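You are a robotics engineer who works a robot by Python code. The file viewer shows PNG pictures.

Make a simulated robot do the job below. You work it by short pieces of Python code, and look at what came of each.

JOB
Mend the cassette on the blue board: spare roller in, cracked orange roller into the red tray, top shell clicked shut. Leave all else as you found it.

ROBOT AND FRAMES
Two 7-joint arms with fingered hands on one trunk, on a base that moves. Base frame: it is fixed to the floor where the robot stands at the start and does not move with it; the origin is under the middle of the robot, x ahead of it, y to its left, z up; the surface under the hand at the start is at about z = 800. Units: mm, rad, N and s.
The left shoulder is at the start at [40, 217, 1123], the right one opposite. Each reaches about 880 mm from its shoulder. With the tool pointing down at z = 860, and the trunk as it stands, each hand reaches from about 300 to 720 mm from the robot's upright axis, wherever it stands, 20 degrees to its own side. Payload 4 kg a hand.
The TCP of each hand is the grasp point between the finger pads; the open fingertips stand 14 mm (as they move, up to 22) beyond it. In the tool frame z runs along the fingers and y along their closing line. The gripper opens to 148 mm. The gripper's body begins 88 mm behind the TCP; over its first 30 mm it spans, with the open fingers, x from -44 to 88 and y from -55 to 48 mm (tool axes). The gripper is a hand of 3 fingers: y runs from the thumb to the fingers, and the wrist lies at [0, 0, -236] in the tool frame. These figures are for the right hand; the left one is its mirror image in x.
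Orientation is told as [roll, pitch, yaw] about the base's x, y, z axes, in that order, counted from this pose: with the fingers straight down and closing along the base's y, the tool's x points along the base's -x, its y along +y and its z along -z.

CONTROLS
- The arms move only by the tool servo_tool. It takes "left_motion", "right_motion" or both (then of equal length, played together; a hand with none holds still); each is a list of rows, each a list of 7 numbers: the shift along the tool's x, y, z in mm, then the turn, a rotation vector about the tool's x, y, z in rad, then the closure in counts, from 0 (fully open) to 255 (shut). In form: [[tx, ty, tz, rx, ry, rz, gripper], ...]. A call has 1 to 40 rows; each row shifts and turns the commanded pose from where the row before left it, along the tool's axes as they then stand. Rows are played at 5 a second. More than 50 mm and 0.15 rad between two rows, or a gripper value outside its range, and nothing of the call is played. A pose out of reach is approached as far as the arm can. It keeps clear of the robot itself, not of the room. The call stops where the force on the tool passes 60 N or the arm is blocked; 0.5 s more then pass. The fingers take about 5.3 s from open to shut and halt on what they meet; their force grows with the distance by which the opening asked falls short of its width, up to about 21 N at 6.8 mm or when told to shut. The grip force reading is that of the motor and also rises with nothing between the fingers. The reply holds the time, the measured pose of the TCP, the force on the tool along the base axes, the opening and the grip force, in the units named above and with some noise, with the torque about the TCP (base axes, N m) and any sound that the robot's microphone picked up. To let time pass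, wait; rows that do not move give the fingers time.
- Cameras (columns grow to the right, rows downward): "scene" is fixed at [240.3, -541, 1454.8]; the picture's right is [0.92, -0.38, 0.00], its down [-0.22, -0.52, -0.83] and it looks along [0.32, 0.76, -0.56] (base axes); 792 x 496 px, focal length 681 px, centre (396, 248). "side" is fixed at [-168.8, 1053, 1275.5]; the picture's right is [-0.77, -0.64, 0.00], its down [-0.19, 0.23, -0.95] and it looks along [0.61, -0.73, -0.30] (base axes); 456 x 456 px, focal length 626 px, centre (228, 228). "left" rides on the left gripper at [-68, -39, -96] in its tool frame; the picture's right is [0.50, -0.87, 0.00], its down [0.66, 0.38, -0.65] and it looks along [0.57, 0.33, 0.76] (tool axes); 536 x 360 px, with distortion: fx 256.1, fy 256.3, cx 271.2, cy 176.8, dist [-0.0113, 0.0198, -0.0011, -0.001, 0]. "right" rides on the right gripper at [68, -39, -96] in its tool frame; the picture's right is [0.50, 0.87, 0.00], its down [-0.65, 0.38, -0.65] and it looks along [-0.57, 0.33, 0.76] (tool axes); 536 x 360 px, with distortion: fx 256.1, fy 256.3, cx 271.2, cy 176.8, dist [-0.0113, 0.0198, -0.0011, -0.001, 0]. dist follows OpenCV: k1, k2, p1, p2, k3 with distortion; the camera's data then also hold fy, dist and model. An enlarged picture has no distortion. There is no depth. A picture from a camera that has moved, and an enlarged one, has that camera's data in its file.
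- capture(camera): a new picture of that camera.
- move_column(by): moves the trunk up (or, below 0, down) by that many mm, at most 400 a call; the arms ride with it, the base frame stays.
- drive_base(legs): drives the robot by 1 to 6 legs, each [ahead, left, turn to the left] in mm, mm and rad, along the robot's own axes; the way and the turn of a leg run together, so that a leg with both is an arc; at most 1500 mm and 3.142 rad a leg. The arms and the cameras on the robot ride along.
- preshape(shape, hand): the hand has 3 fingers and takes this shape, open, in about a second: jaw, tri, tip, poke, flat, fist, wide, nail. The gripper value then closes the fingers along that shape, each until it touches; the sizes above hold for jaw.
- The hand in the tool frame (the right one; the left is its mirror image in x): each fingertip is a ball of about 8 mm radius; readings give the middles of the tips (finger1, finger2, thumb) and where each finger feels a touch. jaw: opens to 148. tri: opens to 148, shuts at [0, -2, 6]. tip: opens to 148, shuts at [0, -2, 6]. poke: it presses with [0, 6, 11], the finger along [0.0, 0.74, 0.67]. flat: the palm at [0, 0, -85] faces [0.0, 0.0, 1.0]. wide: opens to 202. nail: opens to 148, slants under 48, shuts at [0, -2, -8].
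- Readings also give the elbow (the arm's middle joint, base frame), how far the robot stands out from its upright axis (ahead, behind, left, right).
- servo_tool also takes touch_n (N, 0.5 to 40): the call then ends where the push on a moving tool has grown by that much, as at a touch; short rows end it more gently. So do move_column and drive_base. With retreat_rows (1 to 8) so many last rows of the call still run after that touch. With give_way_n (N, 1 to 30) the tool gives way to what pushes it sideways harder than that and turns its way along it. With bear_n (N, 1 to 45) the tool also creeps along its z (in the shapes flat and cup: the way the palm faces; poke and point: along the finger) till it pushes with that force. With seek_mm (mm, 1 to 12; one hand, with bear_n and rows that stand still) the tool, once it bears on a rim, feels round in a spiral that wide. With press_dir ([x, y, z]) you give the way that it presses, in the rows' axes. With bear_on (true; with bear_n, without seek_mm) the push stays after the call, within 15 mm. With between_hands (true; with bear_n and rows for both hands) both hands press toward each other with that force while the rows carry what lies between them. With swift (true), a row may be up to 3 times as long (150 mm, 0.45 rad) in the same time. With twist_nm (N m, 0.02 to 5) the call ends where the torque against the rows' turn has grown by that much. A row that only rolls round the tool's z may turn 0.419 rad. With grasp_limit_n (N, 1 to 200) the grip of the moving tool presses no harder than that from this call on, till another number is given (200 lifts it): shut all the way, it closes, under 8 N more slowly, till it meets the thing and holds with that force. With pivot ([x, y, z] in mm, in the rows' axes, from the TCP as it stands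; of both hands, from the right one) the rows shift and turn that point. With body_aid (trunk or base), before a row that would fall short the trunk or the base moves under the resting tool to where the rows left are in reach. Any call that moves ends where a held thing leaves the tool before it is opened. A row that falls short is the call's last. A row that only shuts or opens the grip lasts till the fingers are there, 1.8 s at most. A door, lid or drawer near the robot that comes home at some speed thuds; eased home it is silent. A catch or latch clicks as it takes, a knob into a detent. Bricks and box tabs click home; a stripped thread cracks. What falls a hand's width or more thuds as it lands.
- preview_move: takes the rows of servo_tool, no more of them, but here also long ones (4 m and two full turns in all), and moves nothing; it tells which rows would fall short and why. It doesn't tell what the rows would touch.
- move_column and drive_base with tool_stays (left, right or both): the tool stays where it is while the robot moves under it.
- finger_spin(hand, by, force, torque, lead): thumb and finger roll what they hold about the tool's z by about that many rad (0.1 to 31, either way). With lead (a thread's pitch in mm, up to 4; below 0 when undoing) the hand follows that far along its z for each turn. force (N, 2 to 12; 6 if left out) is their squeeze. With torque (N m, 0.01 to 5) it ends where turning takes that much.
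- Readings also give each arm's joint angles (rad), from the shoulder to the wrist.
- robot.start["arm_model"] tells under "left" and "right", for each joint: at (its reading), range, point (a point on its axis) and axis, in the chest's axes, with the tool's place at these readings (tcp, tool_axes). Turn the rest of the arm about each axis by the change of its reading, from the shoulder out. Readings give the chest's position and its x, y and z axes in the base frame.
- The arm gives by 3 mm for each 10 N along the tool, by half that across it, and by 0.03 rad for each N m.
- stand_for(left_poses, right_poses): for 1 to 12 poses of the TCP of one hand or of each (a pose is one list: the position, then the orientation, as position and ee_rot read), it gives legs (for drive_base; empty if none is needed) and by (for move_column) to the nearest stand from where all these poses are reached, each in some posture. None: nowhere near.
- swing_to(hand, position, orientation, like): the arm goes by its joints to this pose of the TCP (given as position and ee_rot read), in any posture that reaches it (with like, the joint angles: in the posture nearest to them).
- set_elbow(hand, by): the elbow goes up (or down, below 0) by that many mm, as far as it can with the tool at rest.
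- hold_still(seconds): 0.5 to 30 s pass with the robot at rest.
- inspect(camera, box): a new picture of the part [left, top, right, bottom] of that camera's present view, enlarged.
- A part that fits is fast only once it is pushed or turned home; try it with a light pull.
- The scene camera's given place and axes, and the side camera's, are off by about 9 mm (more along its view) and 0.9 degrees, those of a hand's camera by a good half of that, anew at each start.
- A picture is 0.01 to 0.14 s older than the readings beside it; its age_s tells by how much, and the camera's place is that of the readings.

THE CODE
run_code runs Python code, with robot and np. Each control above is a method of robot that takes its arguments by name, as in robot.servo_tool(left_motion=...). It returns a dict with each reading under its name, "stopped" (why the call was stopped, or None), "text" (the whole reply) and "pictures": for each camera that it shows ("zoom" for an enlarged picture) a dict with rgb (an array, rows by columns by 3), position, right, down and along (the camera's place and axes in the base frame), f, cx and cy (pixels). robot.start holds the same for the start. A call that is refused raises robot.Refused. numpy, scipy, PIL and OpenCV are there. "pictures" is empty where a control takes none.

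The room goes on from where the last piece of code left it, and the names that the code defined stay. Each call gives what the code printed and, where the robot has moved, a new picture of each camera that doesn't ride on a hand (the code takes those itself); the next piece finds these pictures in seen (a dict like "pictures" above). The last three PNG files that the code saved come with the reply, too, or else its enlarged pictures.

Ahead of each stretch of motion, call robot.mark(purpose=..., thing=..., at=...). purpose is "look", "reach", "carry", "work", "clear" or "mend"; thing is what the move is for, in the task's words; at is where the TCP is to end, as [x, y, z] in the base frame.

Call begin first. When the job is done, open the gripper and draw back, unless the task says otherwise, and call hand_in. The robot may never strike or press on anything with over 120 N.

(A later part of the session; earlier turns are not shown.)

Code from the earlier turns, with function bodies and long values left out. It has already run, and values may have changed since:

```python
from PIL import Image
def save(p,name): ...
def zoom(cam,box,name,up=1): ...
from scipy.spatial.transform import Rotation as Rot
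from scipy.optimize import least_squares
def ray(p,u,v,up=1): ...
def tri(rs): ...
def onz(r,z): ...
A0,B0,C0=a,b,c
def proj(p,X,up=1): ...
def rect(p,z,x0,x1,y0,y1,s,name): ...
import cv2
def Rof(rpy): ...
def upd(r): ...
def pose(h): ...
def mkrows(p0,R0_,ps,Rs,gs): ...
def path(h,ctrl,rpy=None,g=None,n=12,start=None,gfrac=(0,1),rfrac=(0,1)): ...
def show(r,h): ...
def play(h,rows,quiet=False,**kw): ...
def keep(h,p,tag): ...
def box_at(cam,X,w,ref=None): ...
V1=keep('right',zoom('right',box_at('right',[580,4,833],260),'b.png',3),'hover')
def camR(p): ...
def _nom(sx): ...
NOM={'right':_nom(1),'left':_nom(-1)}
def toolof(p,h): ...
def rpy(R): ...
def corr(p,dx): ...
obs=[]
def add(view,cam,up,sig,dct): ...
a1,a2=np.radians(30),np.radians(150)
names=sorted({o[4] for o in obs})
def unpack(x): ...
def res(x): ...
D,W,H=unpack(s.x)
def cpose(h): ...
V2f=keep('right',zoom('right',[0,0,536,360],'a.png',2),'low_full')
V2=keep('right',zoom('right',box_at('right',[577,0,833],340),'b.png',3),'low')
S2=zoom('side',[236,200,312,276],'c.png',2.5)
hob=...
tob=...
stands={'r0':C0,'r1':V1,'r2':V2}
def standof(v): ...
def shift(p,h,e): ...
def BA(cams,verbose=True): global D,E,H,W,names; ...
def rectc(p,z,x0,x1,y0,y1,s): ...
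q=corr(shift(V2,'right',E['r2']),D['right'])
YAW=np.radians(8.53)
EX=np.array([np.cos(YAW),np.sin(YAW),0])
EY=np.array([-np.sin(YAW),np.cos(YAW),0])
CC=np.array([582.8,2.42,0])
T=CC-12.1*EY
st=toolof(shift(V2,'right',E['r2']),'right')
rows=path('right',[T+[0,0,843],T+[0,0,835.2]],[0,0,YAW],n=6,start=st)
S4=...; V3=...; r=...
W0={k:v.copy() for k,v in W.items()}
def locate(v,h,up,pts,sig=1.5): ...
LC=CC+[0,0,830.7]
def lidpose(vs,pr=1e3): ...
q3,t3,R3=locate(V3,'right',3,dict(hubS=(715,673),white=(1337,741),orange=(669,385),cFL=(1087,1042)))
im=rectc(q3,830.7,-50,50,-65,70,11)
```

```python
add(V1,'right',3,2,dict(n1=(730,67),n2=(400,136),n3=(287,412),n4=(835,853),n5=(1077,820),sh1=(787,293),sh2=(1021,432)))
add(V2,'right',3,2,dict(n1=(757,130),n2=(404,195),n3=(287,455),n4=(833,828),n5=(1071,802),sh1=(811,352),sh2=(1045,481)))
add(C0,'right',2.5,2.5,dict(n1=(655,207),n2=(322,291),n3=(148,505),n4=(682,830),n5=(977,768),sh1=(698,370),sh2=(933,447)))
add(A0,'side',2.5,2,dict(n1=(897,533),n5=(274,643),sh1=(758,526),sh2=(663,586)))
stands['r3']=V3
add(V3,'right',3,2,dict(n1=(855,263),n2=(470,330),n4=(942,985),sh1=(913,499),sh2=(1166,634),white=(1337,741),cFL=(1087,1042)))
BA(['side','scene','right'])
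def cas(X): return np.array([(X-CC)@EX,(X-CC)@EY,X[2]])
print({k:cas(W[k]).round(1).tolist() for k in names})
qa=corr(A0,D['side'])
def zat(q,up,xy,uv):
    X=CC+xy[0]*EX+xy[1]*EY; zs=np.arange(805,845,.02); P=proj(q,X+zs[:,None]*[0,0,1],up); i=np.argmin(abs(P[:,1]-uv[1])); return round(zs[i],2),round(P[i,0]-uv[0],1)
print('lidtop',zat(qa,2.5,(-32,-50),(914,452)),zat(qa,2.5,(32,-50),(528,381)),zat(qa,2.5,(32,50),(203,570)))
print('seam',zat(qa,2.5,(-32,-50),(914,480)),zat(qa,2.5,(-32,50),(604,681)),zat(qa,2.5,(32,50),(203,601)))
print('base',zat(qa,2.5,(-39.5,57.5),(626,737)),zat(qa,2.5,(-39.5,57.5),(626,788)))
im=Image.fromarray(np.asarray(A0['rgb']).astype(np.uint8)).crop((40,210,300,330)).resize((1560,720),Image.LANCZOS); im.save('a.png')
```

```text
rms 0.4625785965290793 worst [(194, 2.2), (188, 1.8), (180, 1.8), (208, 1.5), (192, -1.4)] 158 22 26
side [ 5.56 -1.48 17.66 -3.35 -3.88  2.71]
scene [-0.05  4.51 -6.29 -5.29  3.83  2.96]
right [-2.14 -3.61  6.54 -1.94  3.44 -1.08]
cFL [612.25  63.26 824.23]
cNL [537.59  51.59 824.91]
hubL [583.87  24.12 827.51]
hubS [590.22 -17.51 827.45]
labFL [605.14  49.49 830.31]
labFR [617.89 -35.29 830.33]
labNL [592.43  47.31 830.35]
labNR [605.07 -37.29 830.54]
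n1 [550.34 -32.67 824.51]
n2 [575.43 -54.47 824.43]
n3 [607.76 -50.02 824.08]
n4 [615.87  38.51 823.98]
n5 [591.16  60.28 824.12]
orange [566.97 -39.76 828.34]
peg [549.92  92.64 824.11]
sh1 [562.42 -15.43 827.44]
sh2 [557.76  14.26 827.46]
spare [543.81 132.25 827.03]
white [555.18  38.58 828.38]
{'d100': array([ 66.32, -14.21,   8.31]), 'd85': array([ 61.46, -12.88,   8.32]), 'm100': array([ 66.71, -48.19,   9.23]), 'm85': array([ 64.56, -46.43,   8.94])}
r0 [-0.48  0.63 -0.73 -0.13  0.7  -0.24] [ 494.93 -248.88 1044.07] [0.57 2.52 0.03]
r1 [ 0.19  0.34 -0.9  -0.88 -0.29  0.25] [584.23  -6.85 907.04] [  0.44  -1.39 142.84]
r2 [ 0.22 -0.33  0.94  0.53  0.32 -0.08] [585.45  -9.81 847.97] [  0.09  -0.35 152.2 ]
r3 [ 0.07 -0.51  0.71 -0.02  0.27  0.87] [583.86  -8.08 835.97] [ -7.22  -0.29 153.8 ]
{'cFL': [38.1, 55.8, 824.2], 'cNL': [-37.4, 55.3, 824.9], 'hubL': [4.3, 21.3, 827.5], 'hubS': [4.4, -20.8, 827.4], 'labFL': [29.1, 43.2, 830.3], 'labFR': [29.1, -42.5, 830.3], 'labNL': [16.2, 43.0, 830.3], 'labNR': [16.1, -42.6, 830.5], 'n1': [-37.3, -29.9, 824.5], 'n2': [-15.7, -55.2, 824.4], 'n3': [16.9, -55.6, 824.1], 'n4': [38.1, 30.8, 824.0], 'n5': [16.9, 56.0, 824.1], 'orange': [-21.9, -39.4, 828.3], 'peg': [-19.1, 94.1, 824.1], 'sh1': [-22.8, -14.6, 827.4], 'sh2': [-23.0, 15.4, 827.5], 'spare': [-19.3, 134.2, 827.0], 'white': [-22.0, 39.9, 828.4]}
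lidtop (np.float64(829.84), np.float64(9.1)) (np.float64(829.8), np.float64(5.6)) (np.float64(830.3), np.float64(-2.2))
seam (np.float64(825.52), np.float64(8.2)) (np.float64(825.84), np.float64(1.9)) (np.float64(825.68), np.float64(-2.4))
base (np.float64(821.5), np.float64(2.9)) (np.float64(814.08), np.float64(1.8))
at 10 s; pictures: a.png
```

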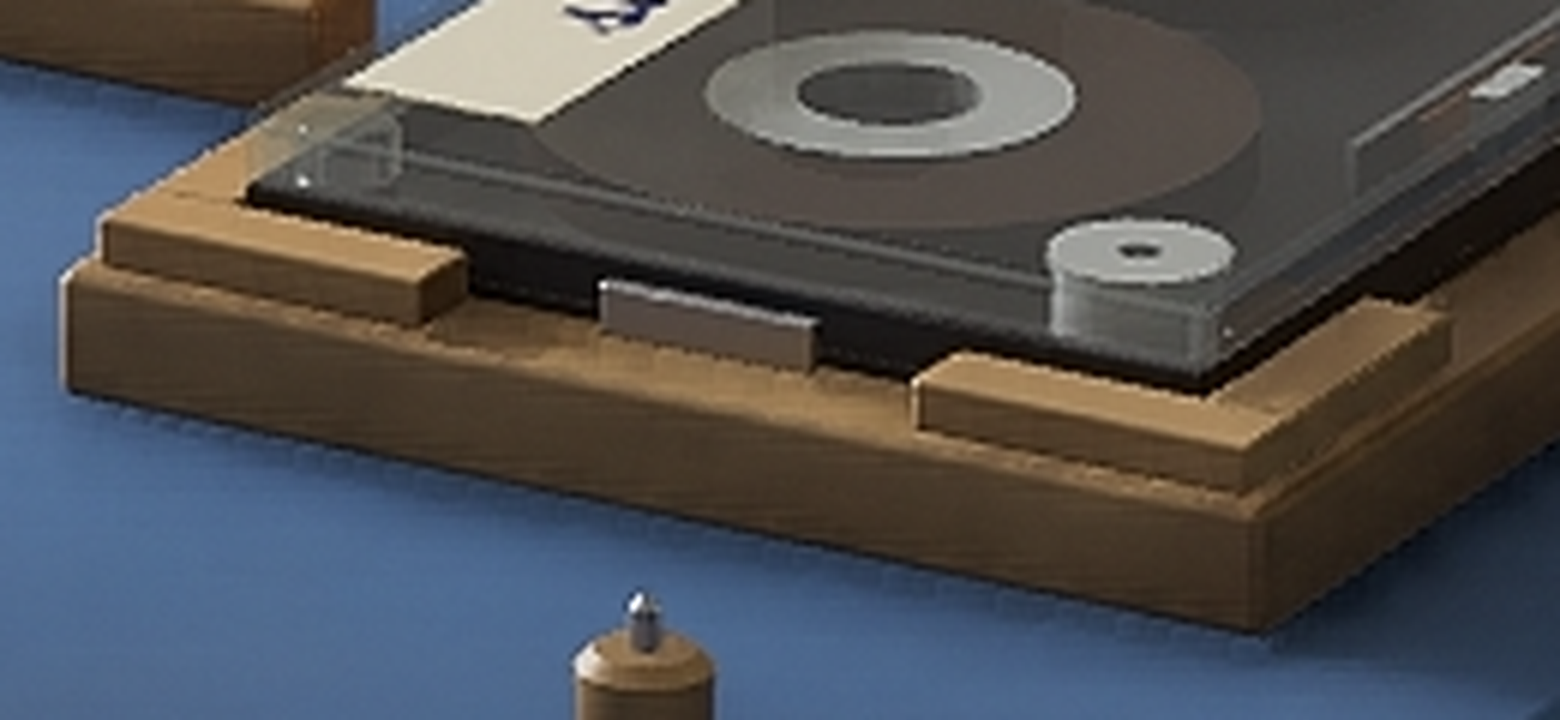

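```python
CC=CC+0.3*EX+0.3*EY; W0={k:v.copy() for k,v in W.items()}; LC=CC+[0,0,830.3]
T=CC-9.1*EY
robot.mark(purpose='mend',thing='top shell',at=[T[0],T[1],837.3])
rows=[[0,0,0,0,0,0,125],[0,0,0,0,0,0,112],[0,1,-1.2,0,0,-.007,108],[0,1.5,-1.2,0,0,-.008,108],[0,.5,0,0,0,-.005,108]]
r=play('right',rows,grasp_limit_n=6)
V4=keep('right',zoom('right',[100,20,440,248],'b.png',3),'reopen')
S5=zoom('side',[236,200,312,276],'c.png',2.5)
```

```text
stopped: None
  clock: 11.4
  right_position: [584.1, -6.0, 835.6]
  right_ee_rot: [-0.005, 0.001, 0.164]
  right_contact_force: [-1.2, -0.2, 0.2]
  right_ft_torque: [-0.02, -0.02, -0.02]
  right_opening: 84.6
  right_gripper_force: 0.0
  right_shape: jaw
  right_fingertips: [[43.9, 25.4, 6.2], [-43.9, 25.8, 5.8], [0.0, -51.2, 5.5]]
  right_joint angles: [1.466, 0.105, -1.539, 1.112, -2.276, 1.874, 1.817]
  right_elbow: [403.9, -225.6, 1083.7]
  right joints allow a turn about the tool's z of: [1.396, -4.887]
  robot x, y, heading: [2.6, 0.4, 0.002]
  chest position: [4.8, 1.0, 1122.6]
at 11 s; pictures: scene, side, b.png, c.png
```

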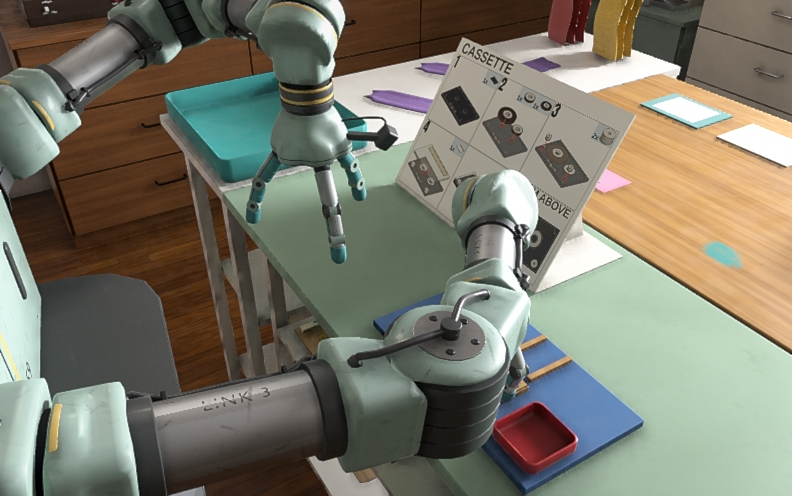

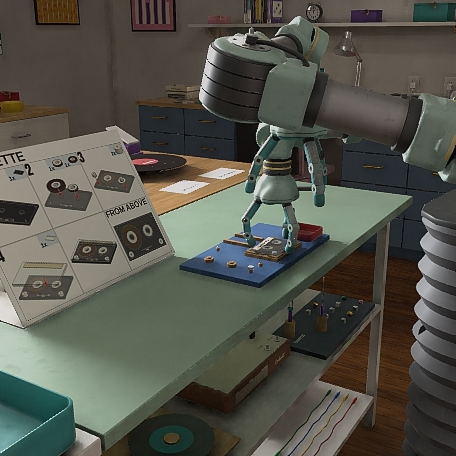

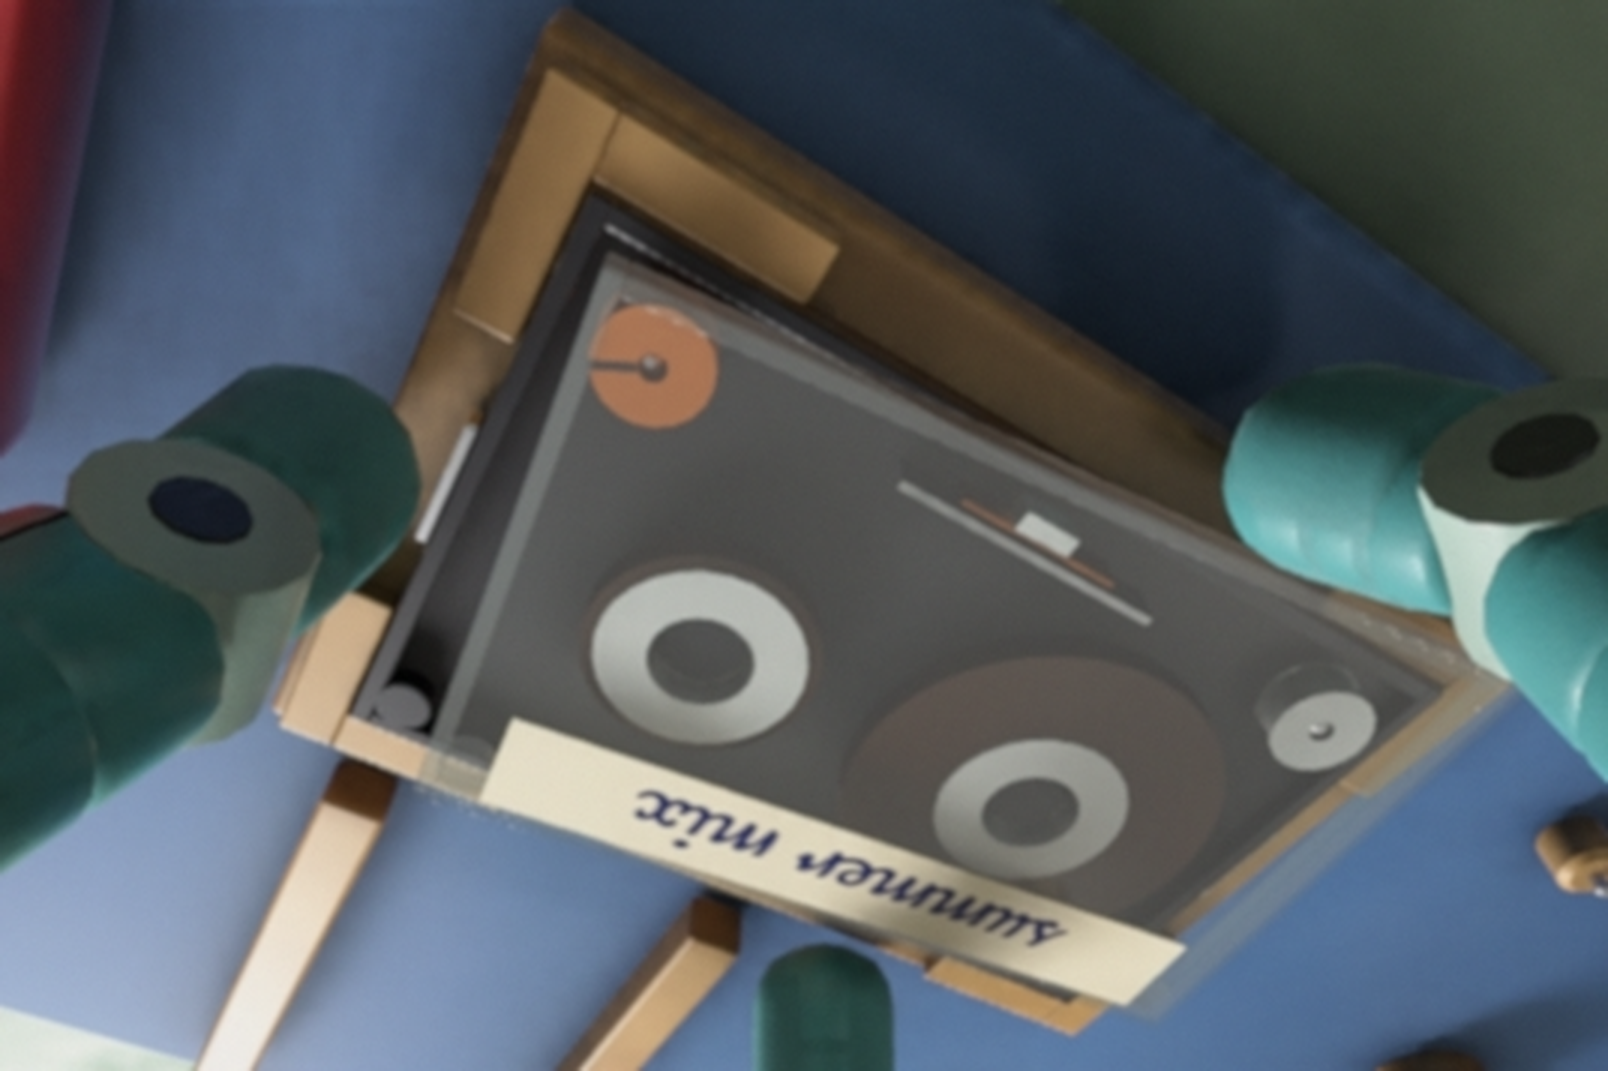

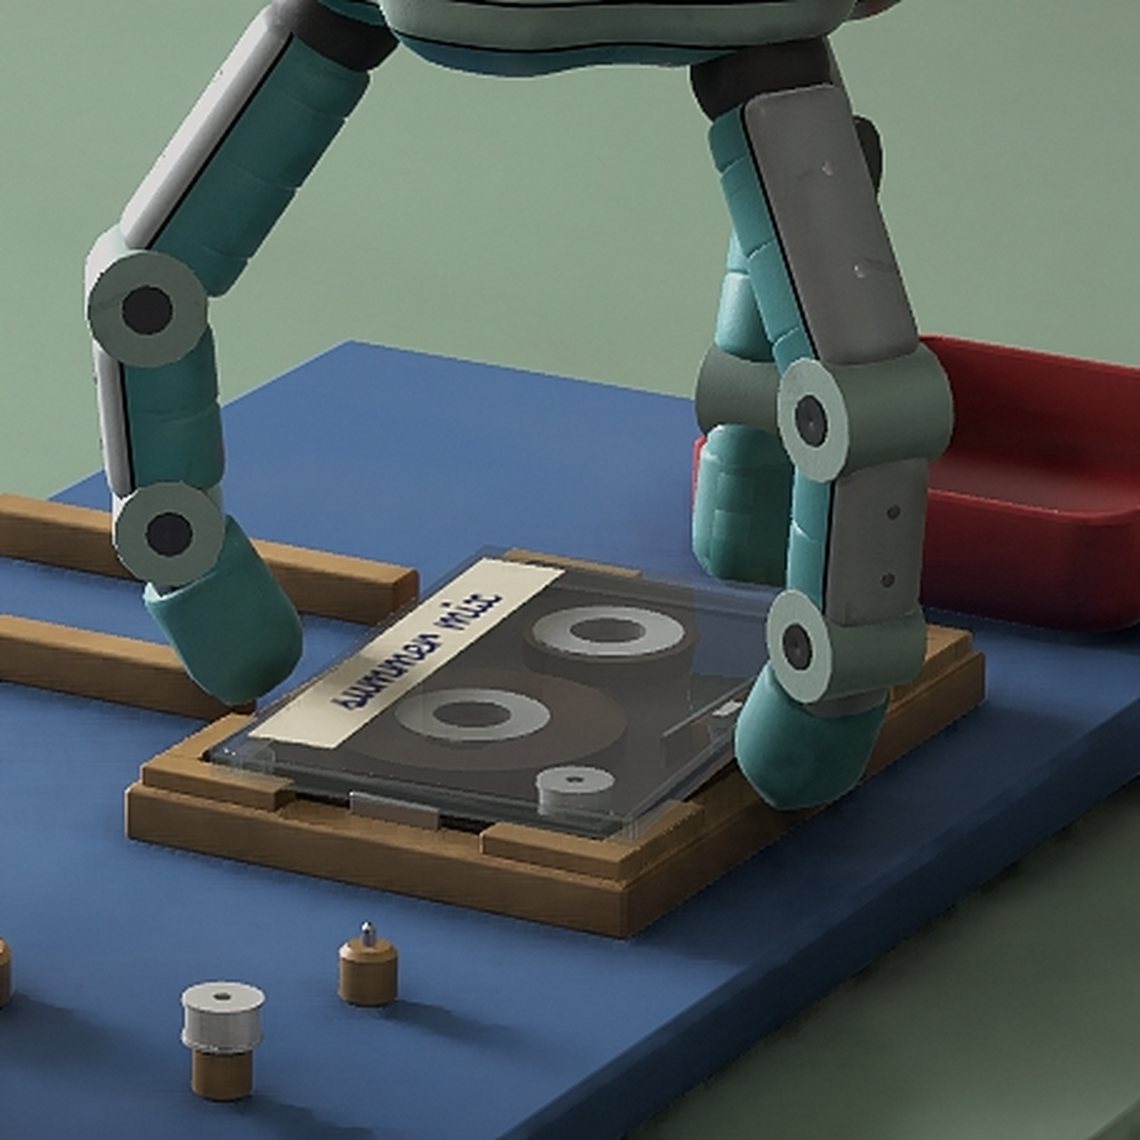

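```python
def hp(k,an,sd):
    rho,hh,w=H[k]; return np.array([rho*np.cos(an)-sd*w*np.sin(an),rho*np.sin(an)+sd*w*np.cos(an),hh])
def locate(v,h,up,pts,sig=1.5,ext=()):
    def f(e):
        s_=shift(v,h,e); t,R=toolof(s_,h); q=corr(s_,D[h])
        return np.concatenate([(proj(q,W[k],up)-uv)/sig for k,uv in pts.items()]+[(proj(qq,t+R@P,u2)-uv)/1.2 for qq,u2,P,uv in ext]+[e/[1,1,1,2,2,2]])
    s=least_squares(f,np.zeros(6)); q=shift(v,h,s.x); t,R=toolof(q,h)
    print('locate',s.x,'rms',np.sqrt(np.mean(s.fun**2)).round(2),'tcp',t,cas(t),rpy(R)*1e3)
    return corr(q,D[h]),t,R
qs=corr(S5,D['side'])
q4,t4,R4=locate(V4,'right',3,dict(n1=(840,245),n2=(456,314),n4=(925,977),sh1=(898,485),sh2=(1152,623),white=(1321,730),orange=(653,367),cFL=(1073,1036)),
 ext=[(qs,2.5,hp('d85',a1,1),(796,645)),(qs,2.5,hp('d85',a2,-1),(169,534)),(qs,2.5,hp('m85',a1,1),(810,419)),(qs,2.5,hp('m85',a2,-1),(147,310))])
xl=lidpose([(q4,3,dict(labNR=(513,716),labFR=(479,801),labFL=(1127,1006),labNL=(1187,948))),(qs,2.5,dict(labNR=(567,571),labFR=(486,559),labFL=(247,734),labNL=(334,749)))])
def sidepose(pts,t0,R):
    qs=corr(S5,D['side'])
    return [ (proj(qs,t0+R@P,2.5)-uv).round(1) for P,uv in pts]
print(sidepose([(hp('d85',a1,1),(804,649)),(hp('d85',a2,-1),(183,536)),(hp('m85',a1,1),(819,422)),(hp('m85',a2,-1),(162,313))],np.array([584.6,-9.3,834.9]),Rof([0,0,.151])))
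```

```text
locate [-0.35  0.25  1.21  0.69  3.12 -1.96] rms 1.2 tcp [583.83  -6.31 836.71] [ -0.58  -9.09 836.71] [ -5.25   5.15 162.16]
lid shift (x',y',z) [-1.39  5.93 -0.61] rot mrad [  0.36 -20.68  92.69] rms 0.55
[array([-3.8,  2.7]), array([-2.2,  0.4]), array([-3.4,  4.2]), array([-1.7, -0. ])]
at 11 s; pictures: none, as the robot has not moved
```

```python
robot.mark(purpose='reach',thing='top shell',at=[584.3,-6.3,837.3])
rows=[[-.4,0,-.6,0,0,0,108],[0,0,0,0,0,0,114],[0,0,0,0,0,0,122],[0,0,0,0,0,0,130],[0,0,0,0,0,0,140],[0,0,0,0,0,0,140]]
r=play('right',rows,grasp_limit_n=6)
V5=keep('right',zoom('right',[100,20,440,248],'b.png',3),'grip2')
S6=zoom('side',[236,200,312,276],'c.png',2.5)
```

```text
stopped: None
  clock: 13.1
  right_position: [583.0, -5.7, 838.5]
  right_ee_rot: [-0.005, -0.001, 0.166]
  right_contact_force: [0.0, -0.8, 3.4]
  right_mean force: [-0.31, -0.31, 1.11]
  right_ft_torque: [-0.02, -0.03, 0.03]
  right_opening: 68.1
  right_gripper_force: 4.5
  right_shape: jaw
  right_fingertips: [[37.7, 20.5, 5.4], [-37.3, 20.7, 6.0], [0.4, -42.0, 6.0]]
  right_touch: [[32.2, 20.0, 9.0], [-31.2, 19.4, 9.1], [0.1, -36.2, 10.6]]
  right_joint angles: [1.471, 0.103, -1.539, 1.11, -2.274, 1.876, 1.813]
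  right_elbow: [402.8, -221.4, 1090.3]
  right joints allow a turn about the tool's z of: [1.396, -4.887]
  robot x, y, heading: [2.6, 0.4, 0.002]
  chest position: [5.1, 0.6, 1122.5]
at 13 s; pictures: scene, side, b.png, c.png
```

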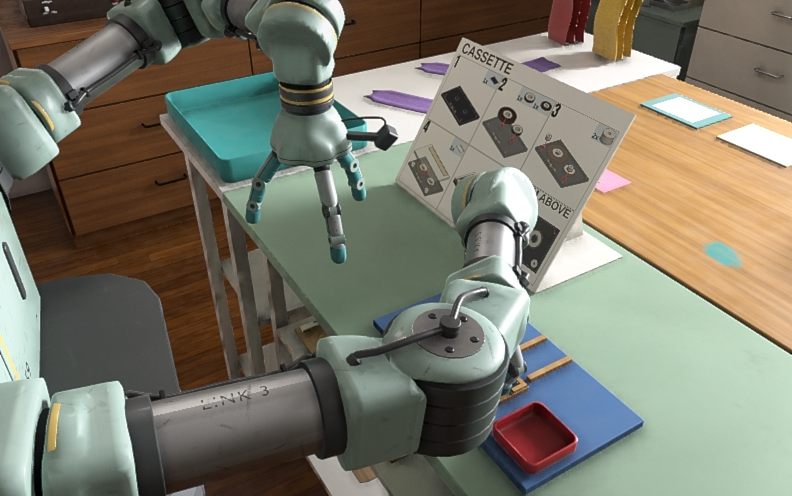

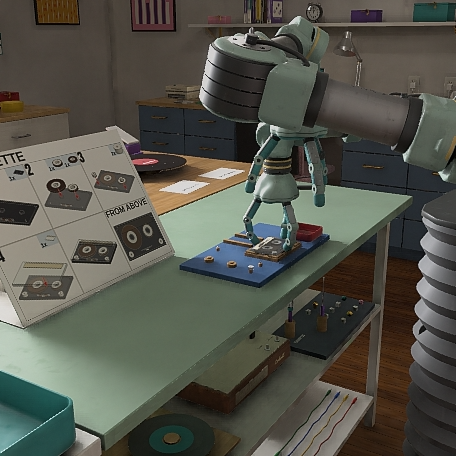

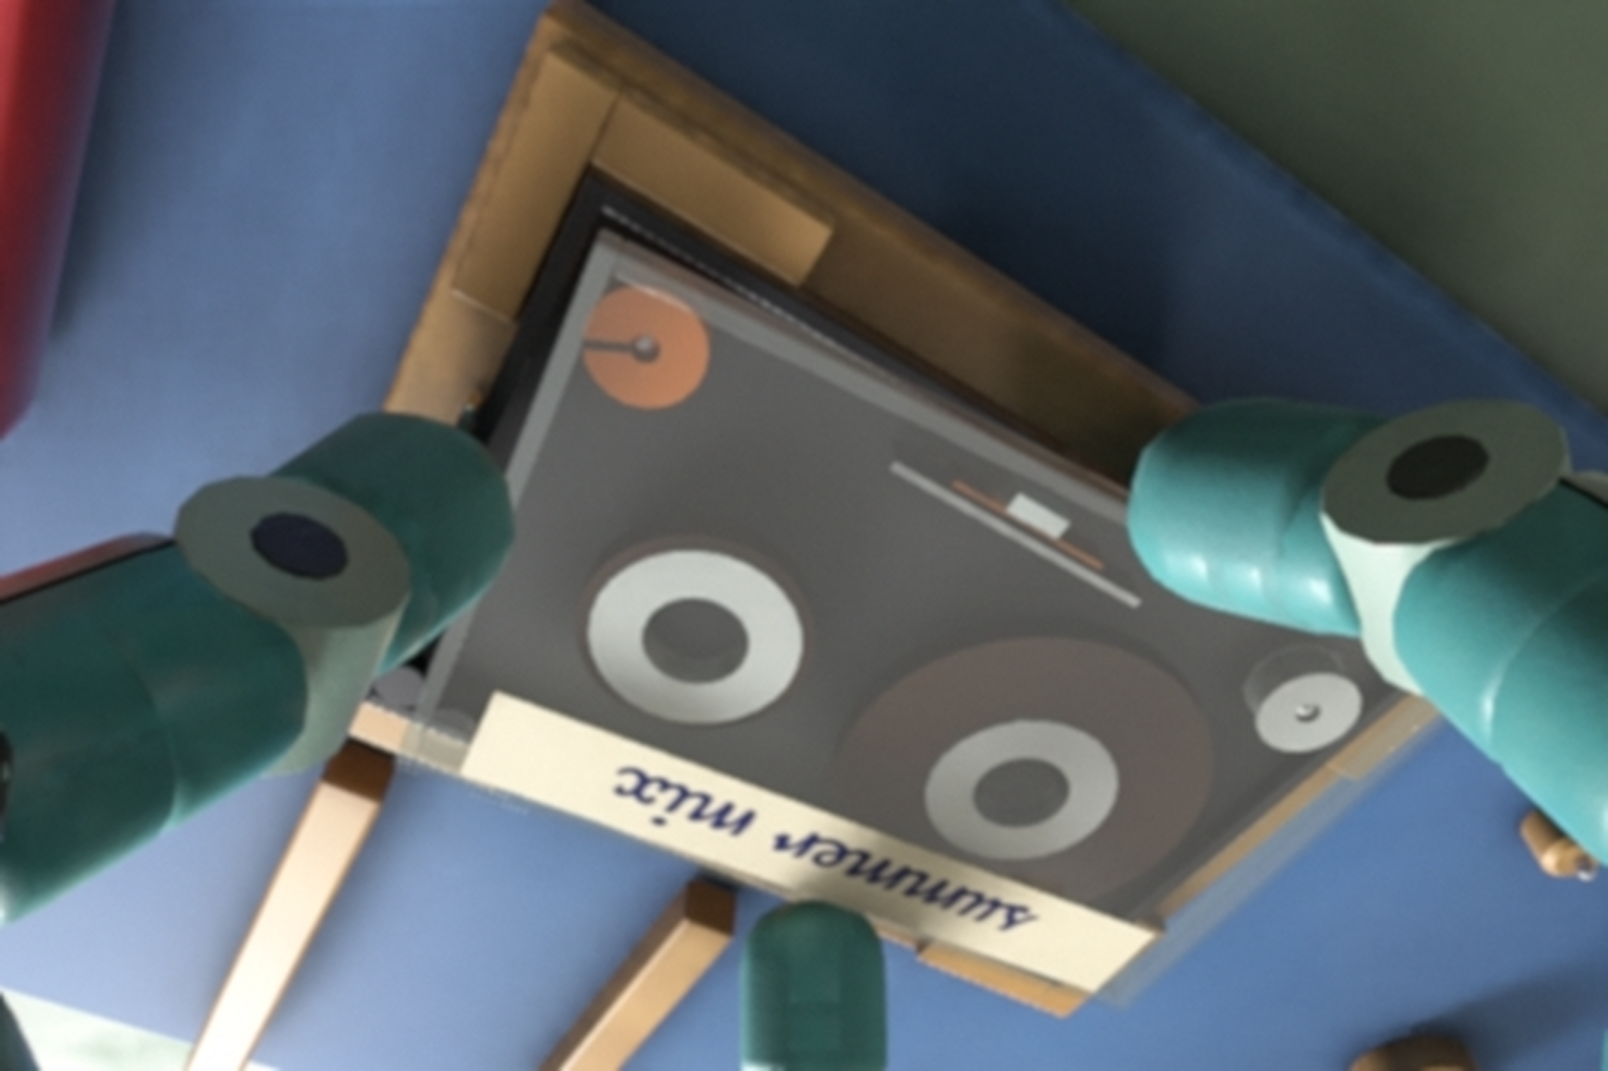

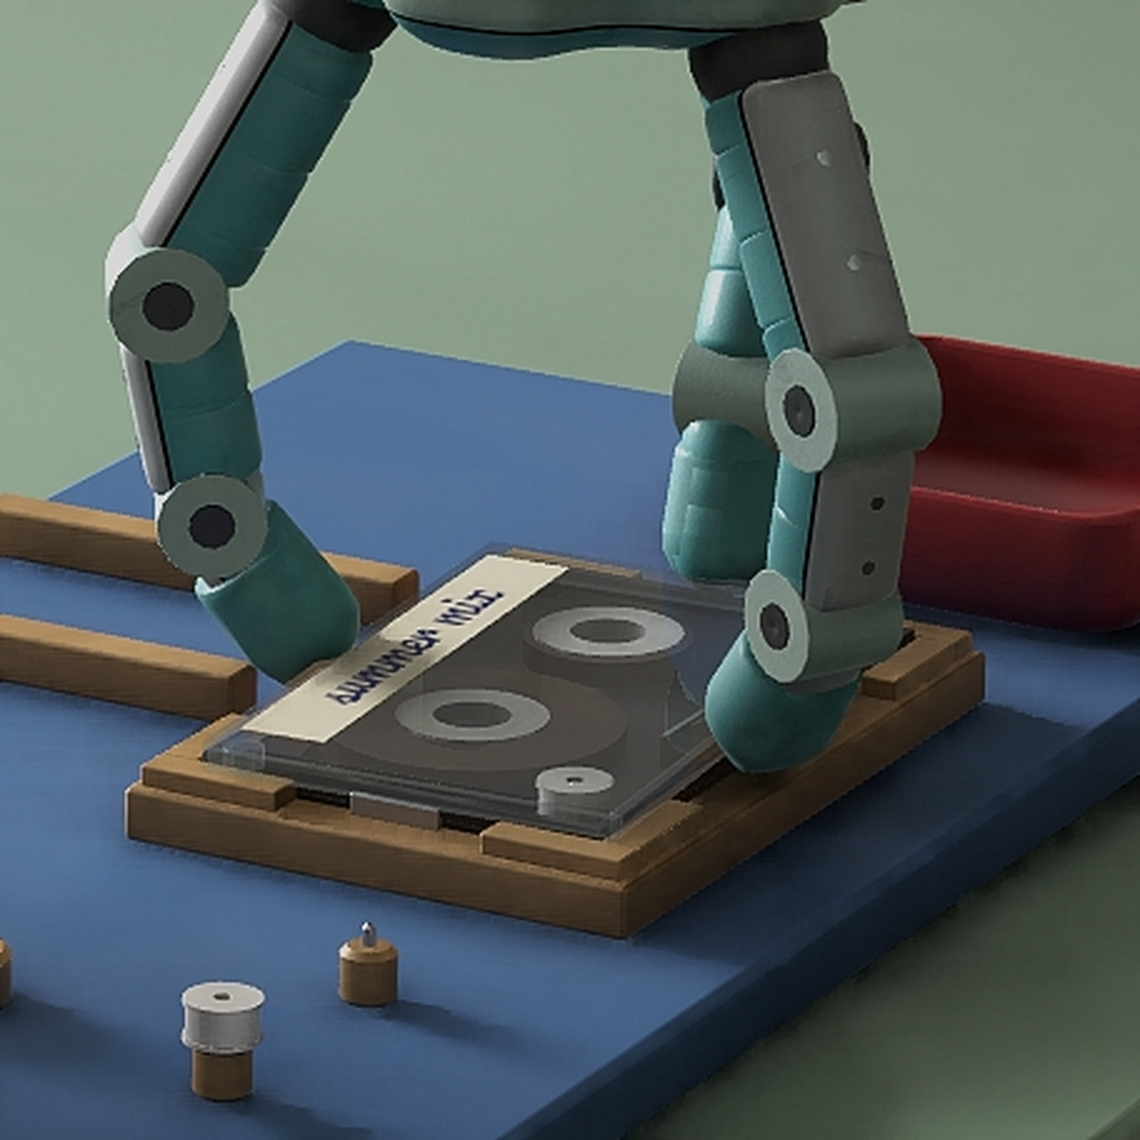

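```python
robot.mark(purpose='mend',thing='top shell',at=[584,-6.3,836])
r=play('right',[[0,0,0,0,0,0,122],[0,0,0,0,0,0,122],[0,0,1.2,0,0,0,122],[0,0,1.2,0,0,0,122],[0,0,0,0,0,0,122],[0,0,0,0,0,0,122]])
S7=zoom('side',[236,200,312,276],'c.png',2.5)
```

```text
stopped: None
  clock: 15.3
  right_position: [583.7, -5.7, 834.8]
  right_ee_rot: [-0.003, 0.001, 0.166]
  right_contact_force: [0.5, -0.6, 1.7]
  right_mean force: [-0.24, -0.16, 1.23]
  right_ft_torque: [-0.01, -0.03, -0.03]
  right_opening: 77.2
  right_gripper_force: 0.0
  right_shape: jaw
  right_fingertips: [[41.4, 22.4, 5.8], [-39.9, 22.4, 6.2], [0.4, -47.7, 5.8]]
  right_touch: [[39.6, 27.0, 15.1], [-39.3, 26.0, 15.1], -]
  right_joint angles: [1.466, 0.103, -1.539, 1.107, -2.274, 1.873, 1.812]
  right_elbow: [404.3, -224.5, 1084.4]
  right joints allow a turn about the tool's z of: [1.396, -4.887]
  robot x, y, heading: [2.6, 0.4, 0.002]
  chest position: [5.4, 0.5, 1122.4]
at 15 s; pictures: scene, side, c.png
```

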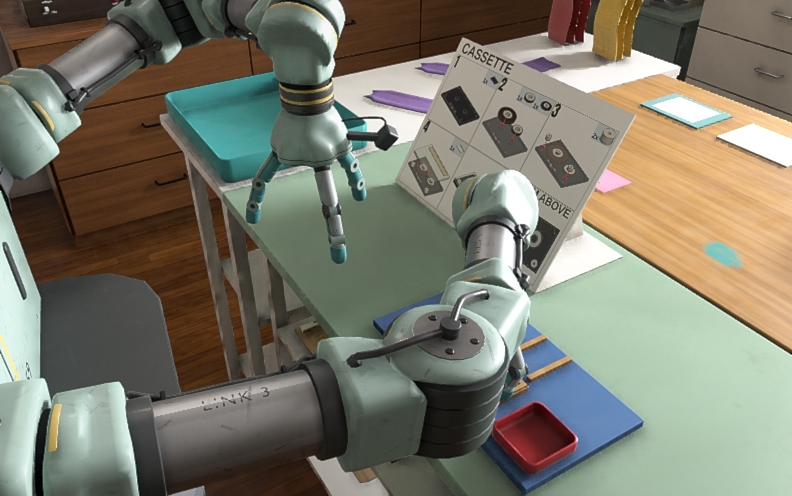

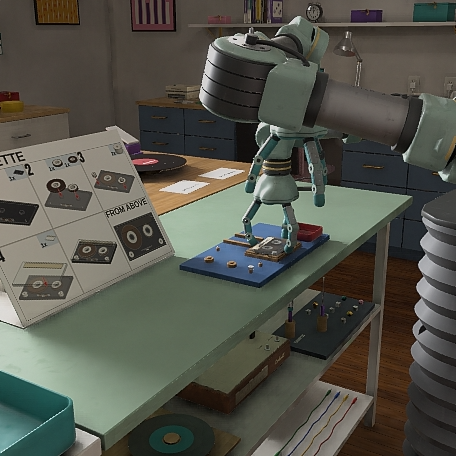

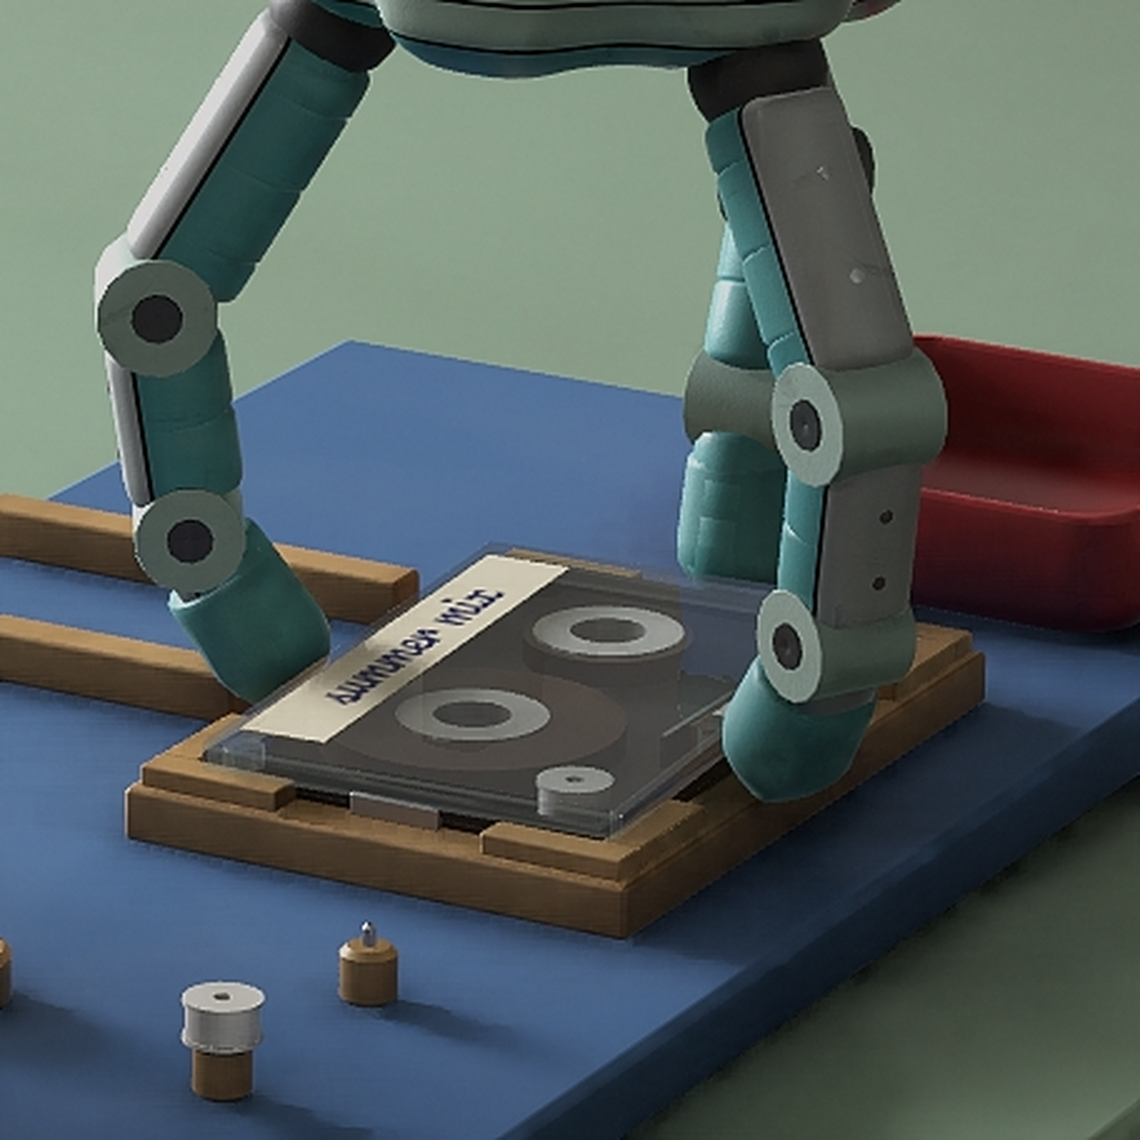

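```python
robot.mark(purpose='reach',thing='top shell',at=[584,-6.3,836.5])
r=play('right',[[0,0,-.3,0,0,0,126],[0,0,0,0,0,0,134],[0,0,0,0,0,0,142],[0,0,0,0,0,0,142],[0,0,0,0,0,0,142]],grasp_limit_n=6)
V6=keep('right',zoom('right',[100,20,440,248],'b.png',3),'grip3')
S8=zoom('side',[236,200,312,276],'c.png',2.5)
```

```text
stopped: None
  clock: 16.6
  right_position: [583.8, -6.0, 834.7]
  right_ee_rot: [-0.008, 0.003, 0.165]
  right_contact_force: [0.9, -3.1, 0.8]
  right_mean force: [0.37, -1.82, 1.65]
  right_ft_torque: [-0.05, -0.02, -0.02]
  right_opening: 71.3
  right_gripper_force: 5.9
  right_shape: jaw
  right_fingertips: [[38.2, 21.4, 5.5], [-38.0, 19.4, 6.4], [-0.6, -43.1, 4.8]]
  right_touch: [[32.1, 20.8, 5.5], [-31.9, 19.6, 6.1], [0.2, -37.7, 8.5]]
  right_joint angles: [1.466, 0.101, -1.541, 1.107, -2.276, 1.873, 1.812]
  right_elbow: [404.3, -224.5, 1084.4]
  right joints allow a turn about the tool's z of: [1.396, -4.887]
  robot x, y, heading: [2.6, 0.4, 0.002]
  chest position: [5.4, 0.3, 1122.4]
at 17 s; pictures: scene, side, b.png, c.png
```

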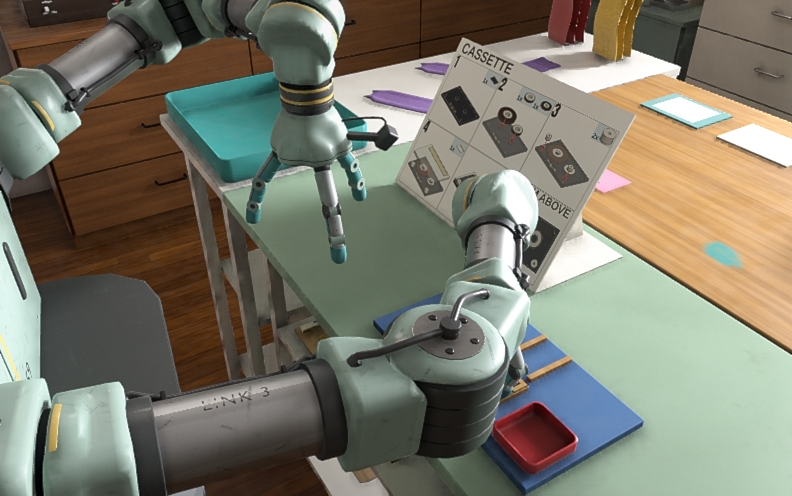

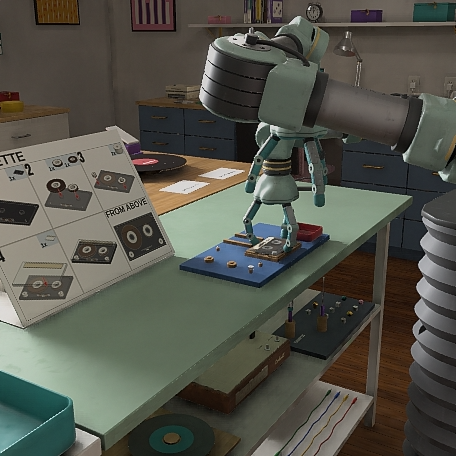

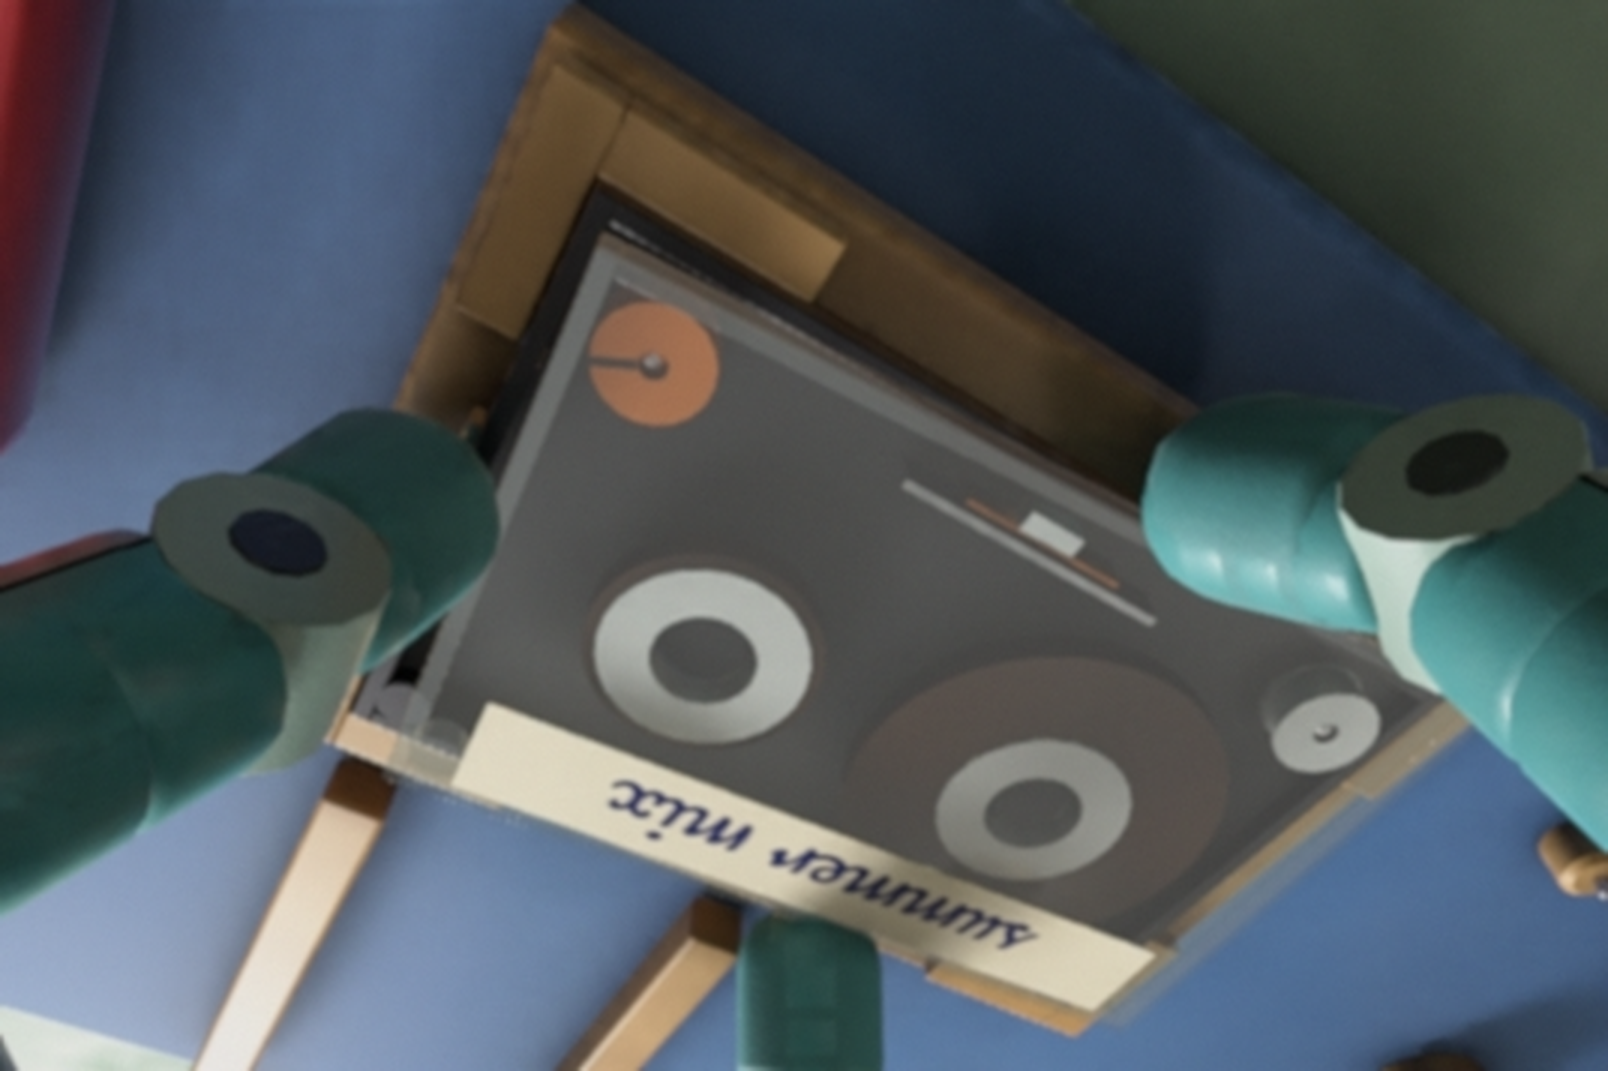

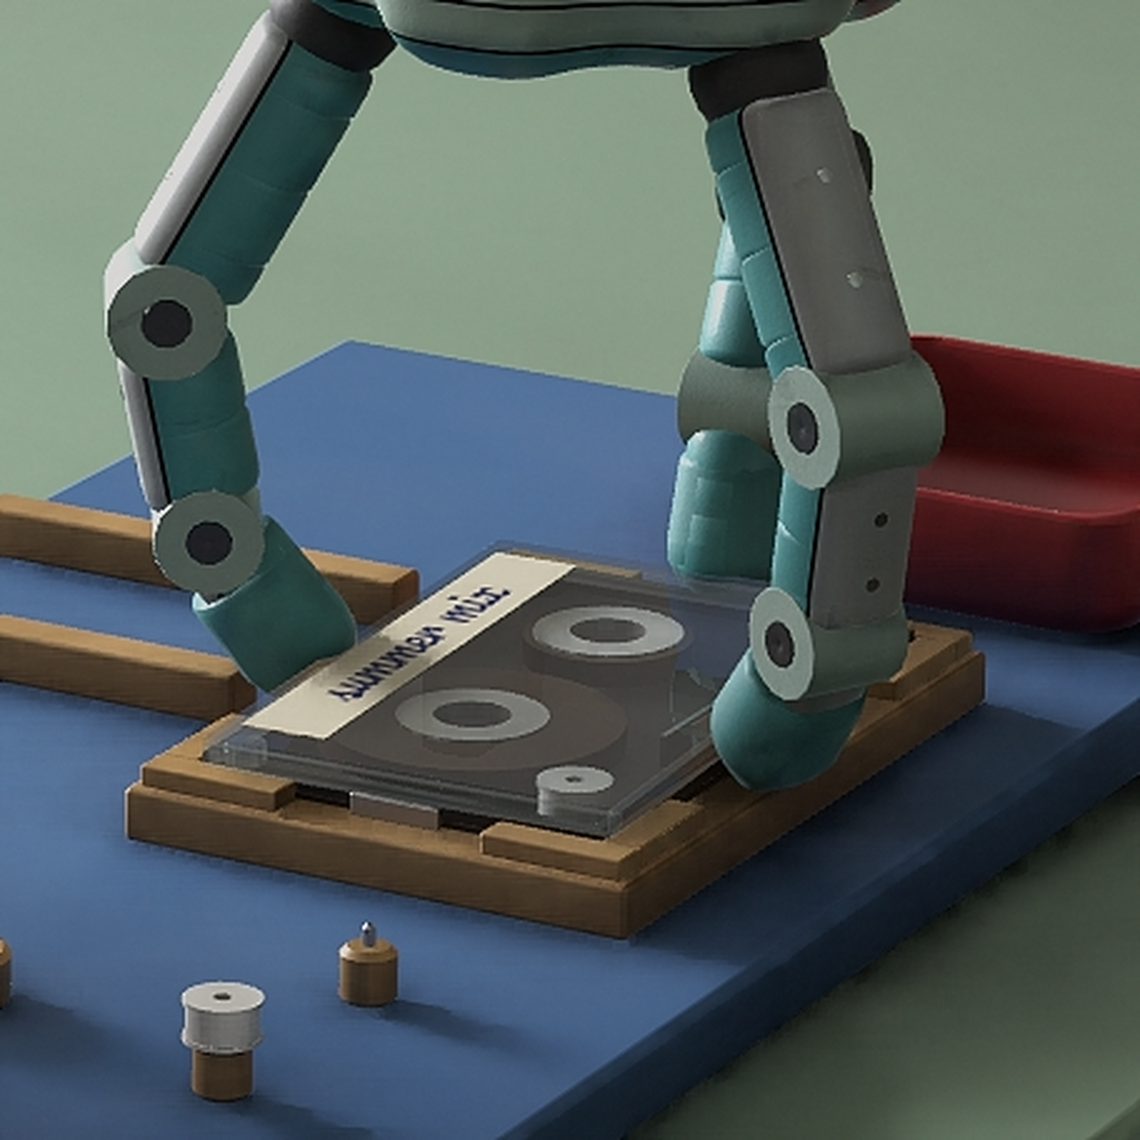

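```python
robot.mark(purpose='carry',thing='top shell',at=[584,-6.3,851])
r=play('right',[[0,0,-z,0,0,0,142] for z in (1,1.5,2.5,3.5,3.5,2.5)])
V7=keep('right',zoom('right',[100,20,440,248],'b.png',3),'lift')
S9=zoom('side',[236,200,312,276],'c.png',2.5)
```

```text
stopped: stopped in row 6 (right hand): the held thing left the tool; the commanded pose is now the measured one
  clock: 18.0
  right_position: [583.4, -6.5, 847.0]
  right_ee_rot: [-0.006, 0.001, 0.166]
  right_contact_force: [-0.2, 0.2, 0.0]
  right_ft_torque: [0.02, -0.01, -0.01]
  right_opening: 64.4
  right_gripper_force: 0.1
  right_shape: jaw
  right_fingertips: [[33.8, 20.9, 5.7], [-36.0, 19.7, 6.5], [-0.2, -39.8, 6.6]]
  right_joint angles: [1.489, 0.106, -1.539, 1.119, -2.267, 1.892, 1.81]
  right_elbow: [404.9, -226.7, 1095.1]
  right joints allow a turn about the tool's z of: [1.396, -4.887]
  robot x, y, heading: [2.6, 0.4, 0.002]
  chest position: [5.5, 0.6, 1122.4]
  stopped in row 6 (right hand): the held thing left the tool; the commanded pose is now the measured one
at 18 s; pictures: scene, side, b.png, c.png
```

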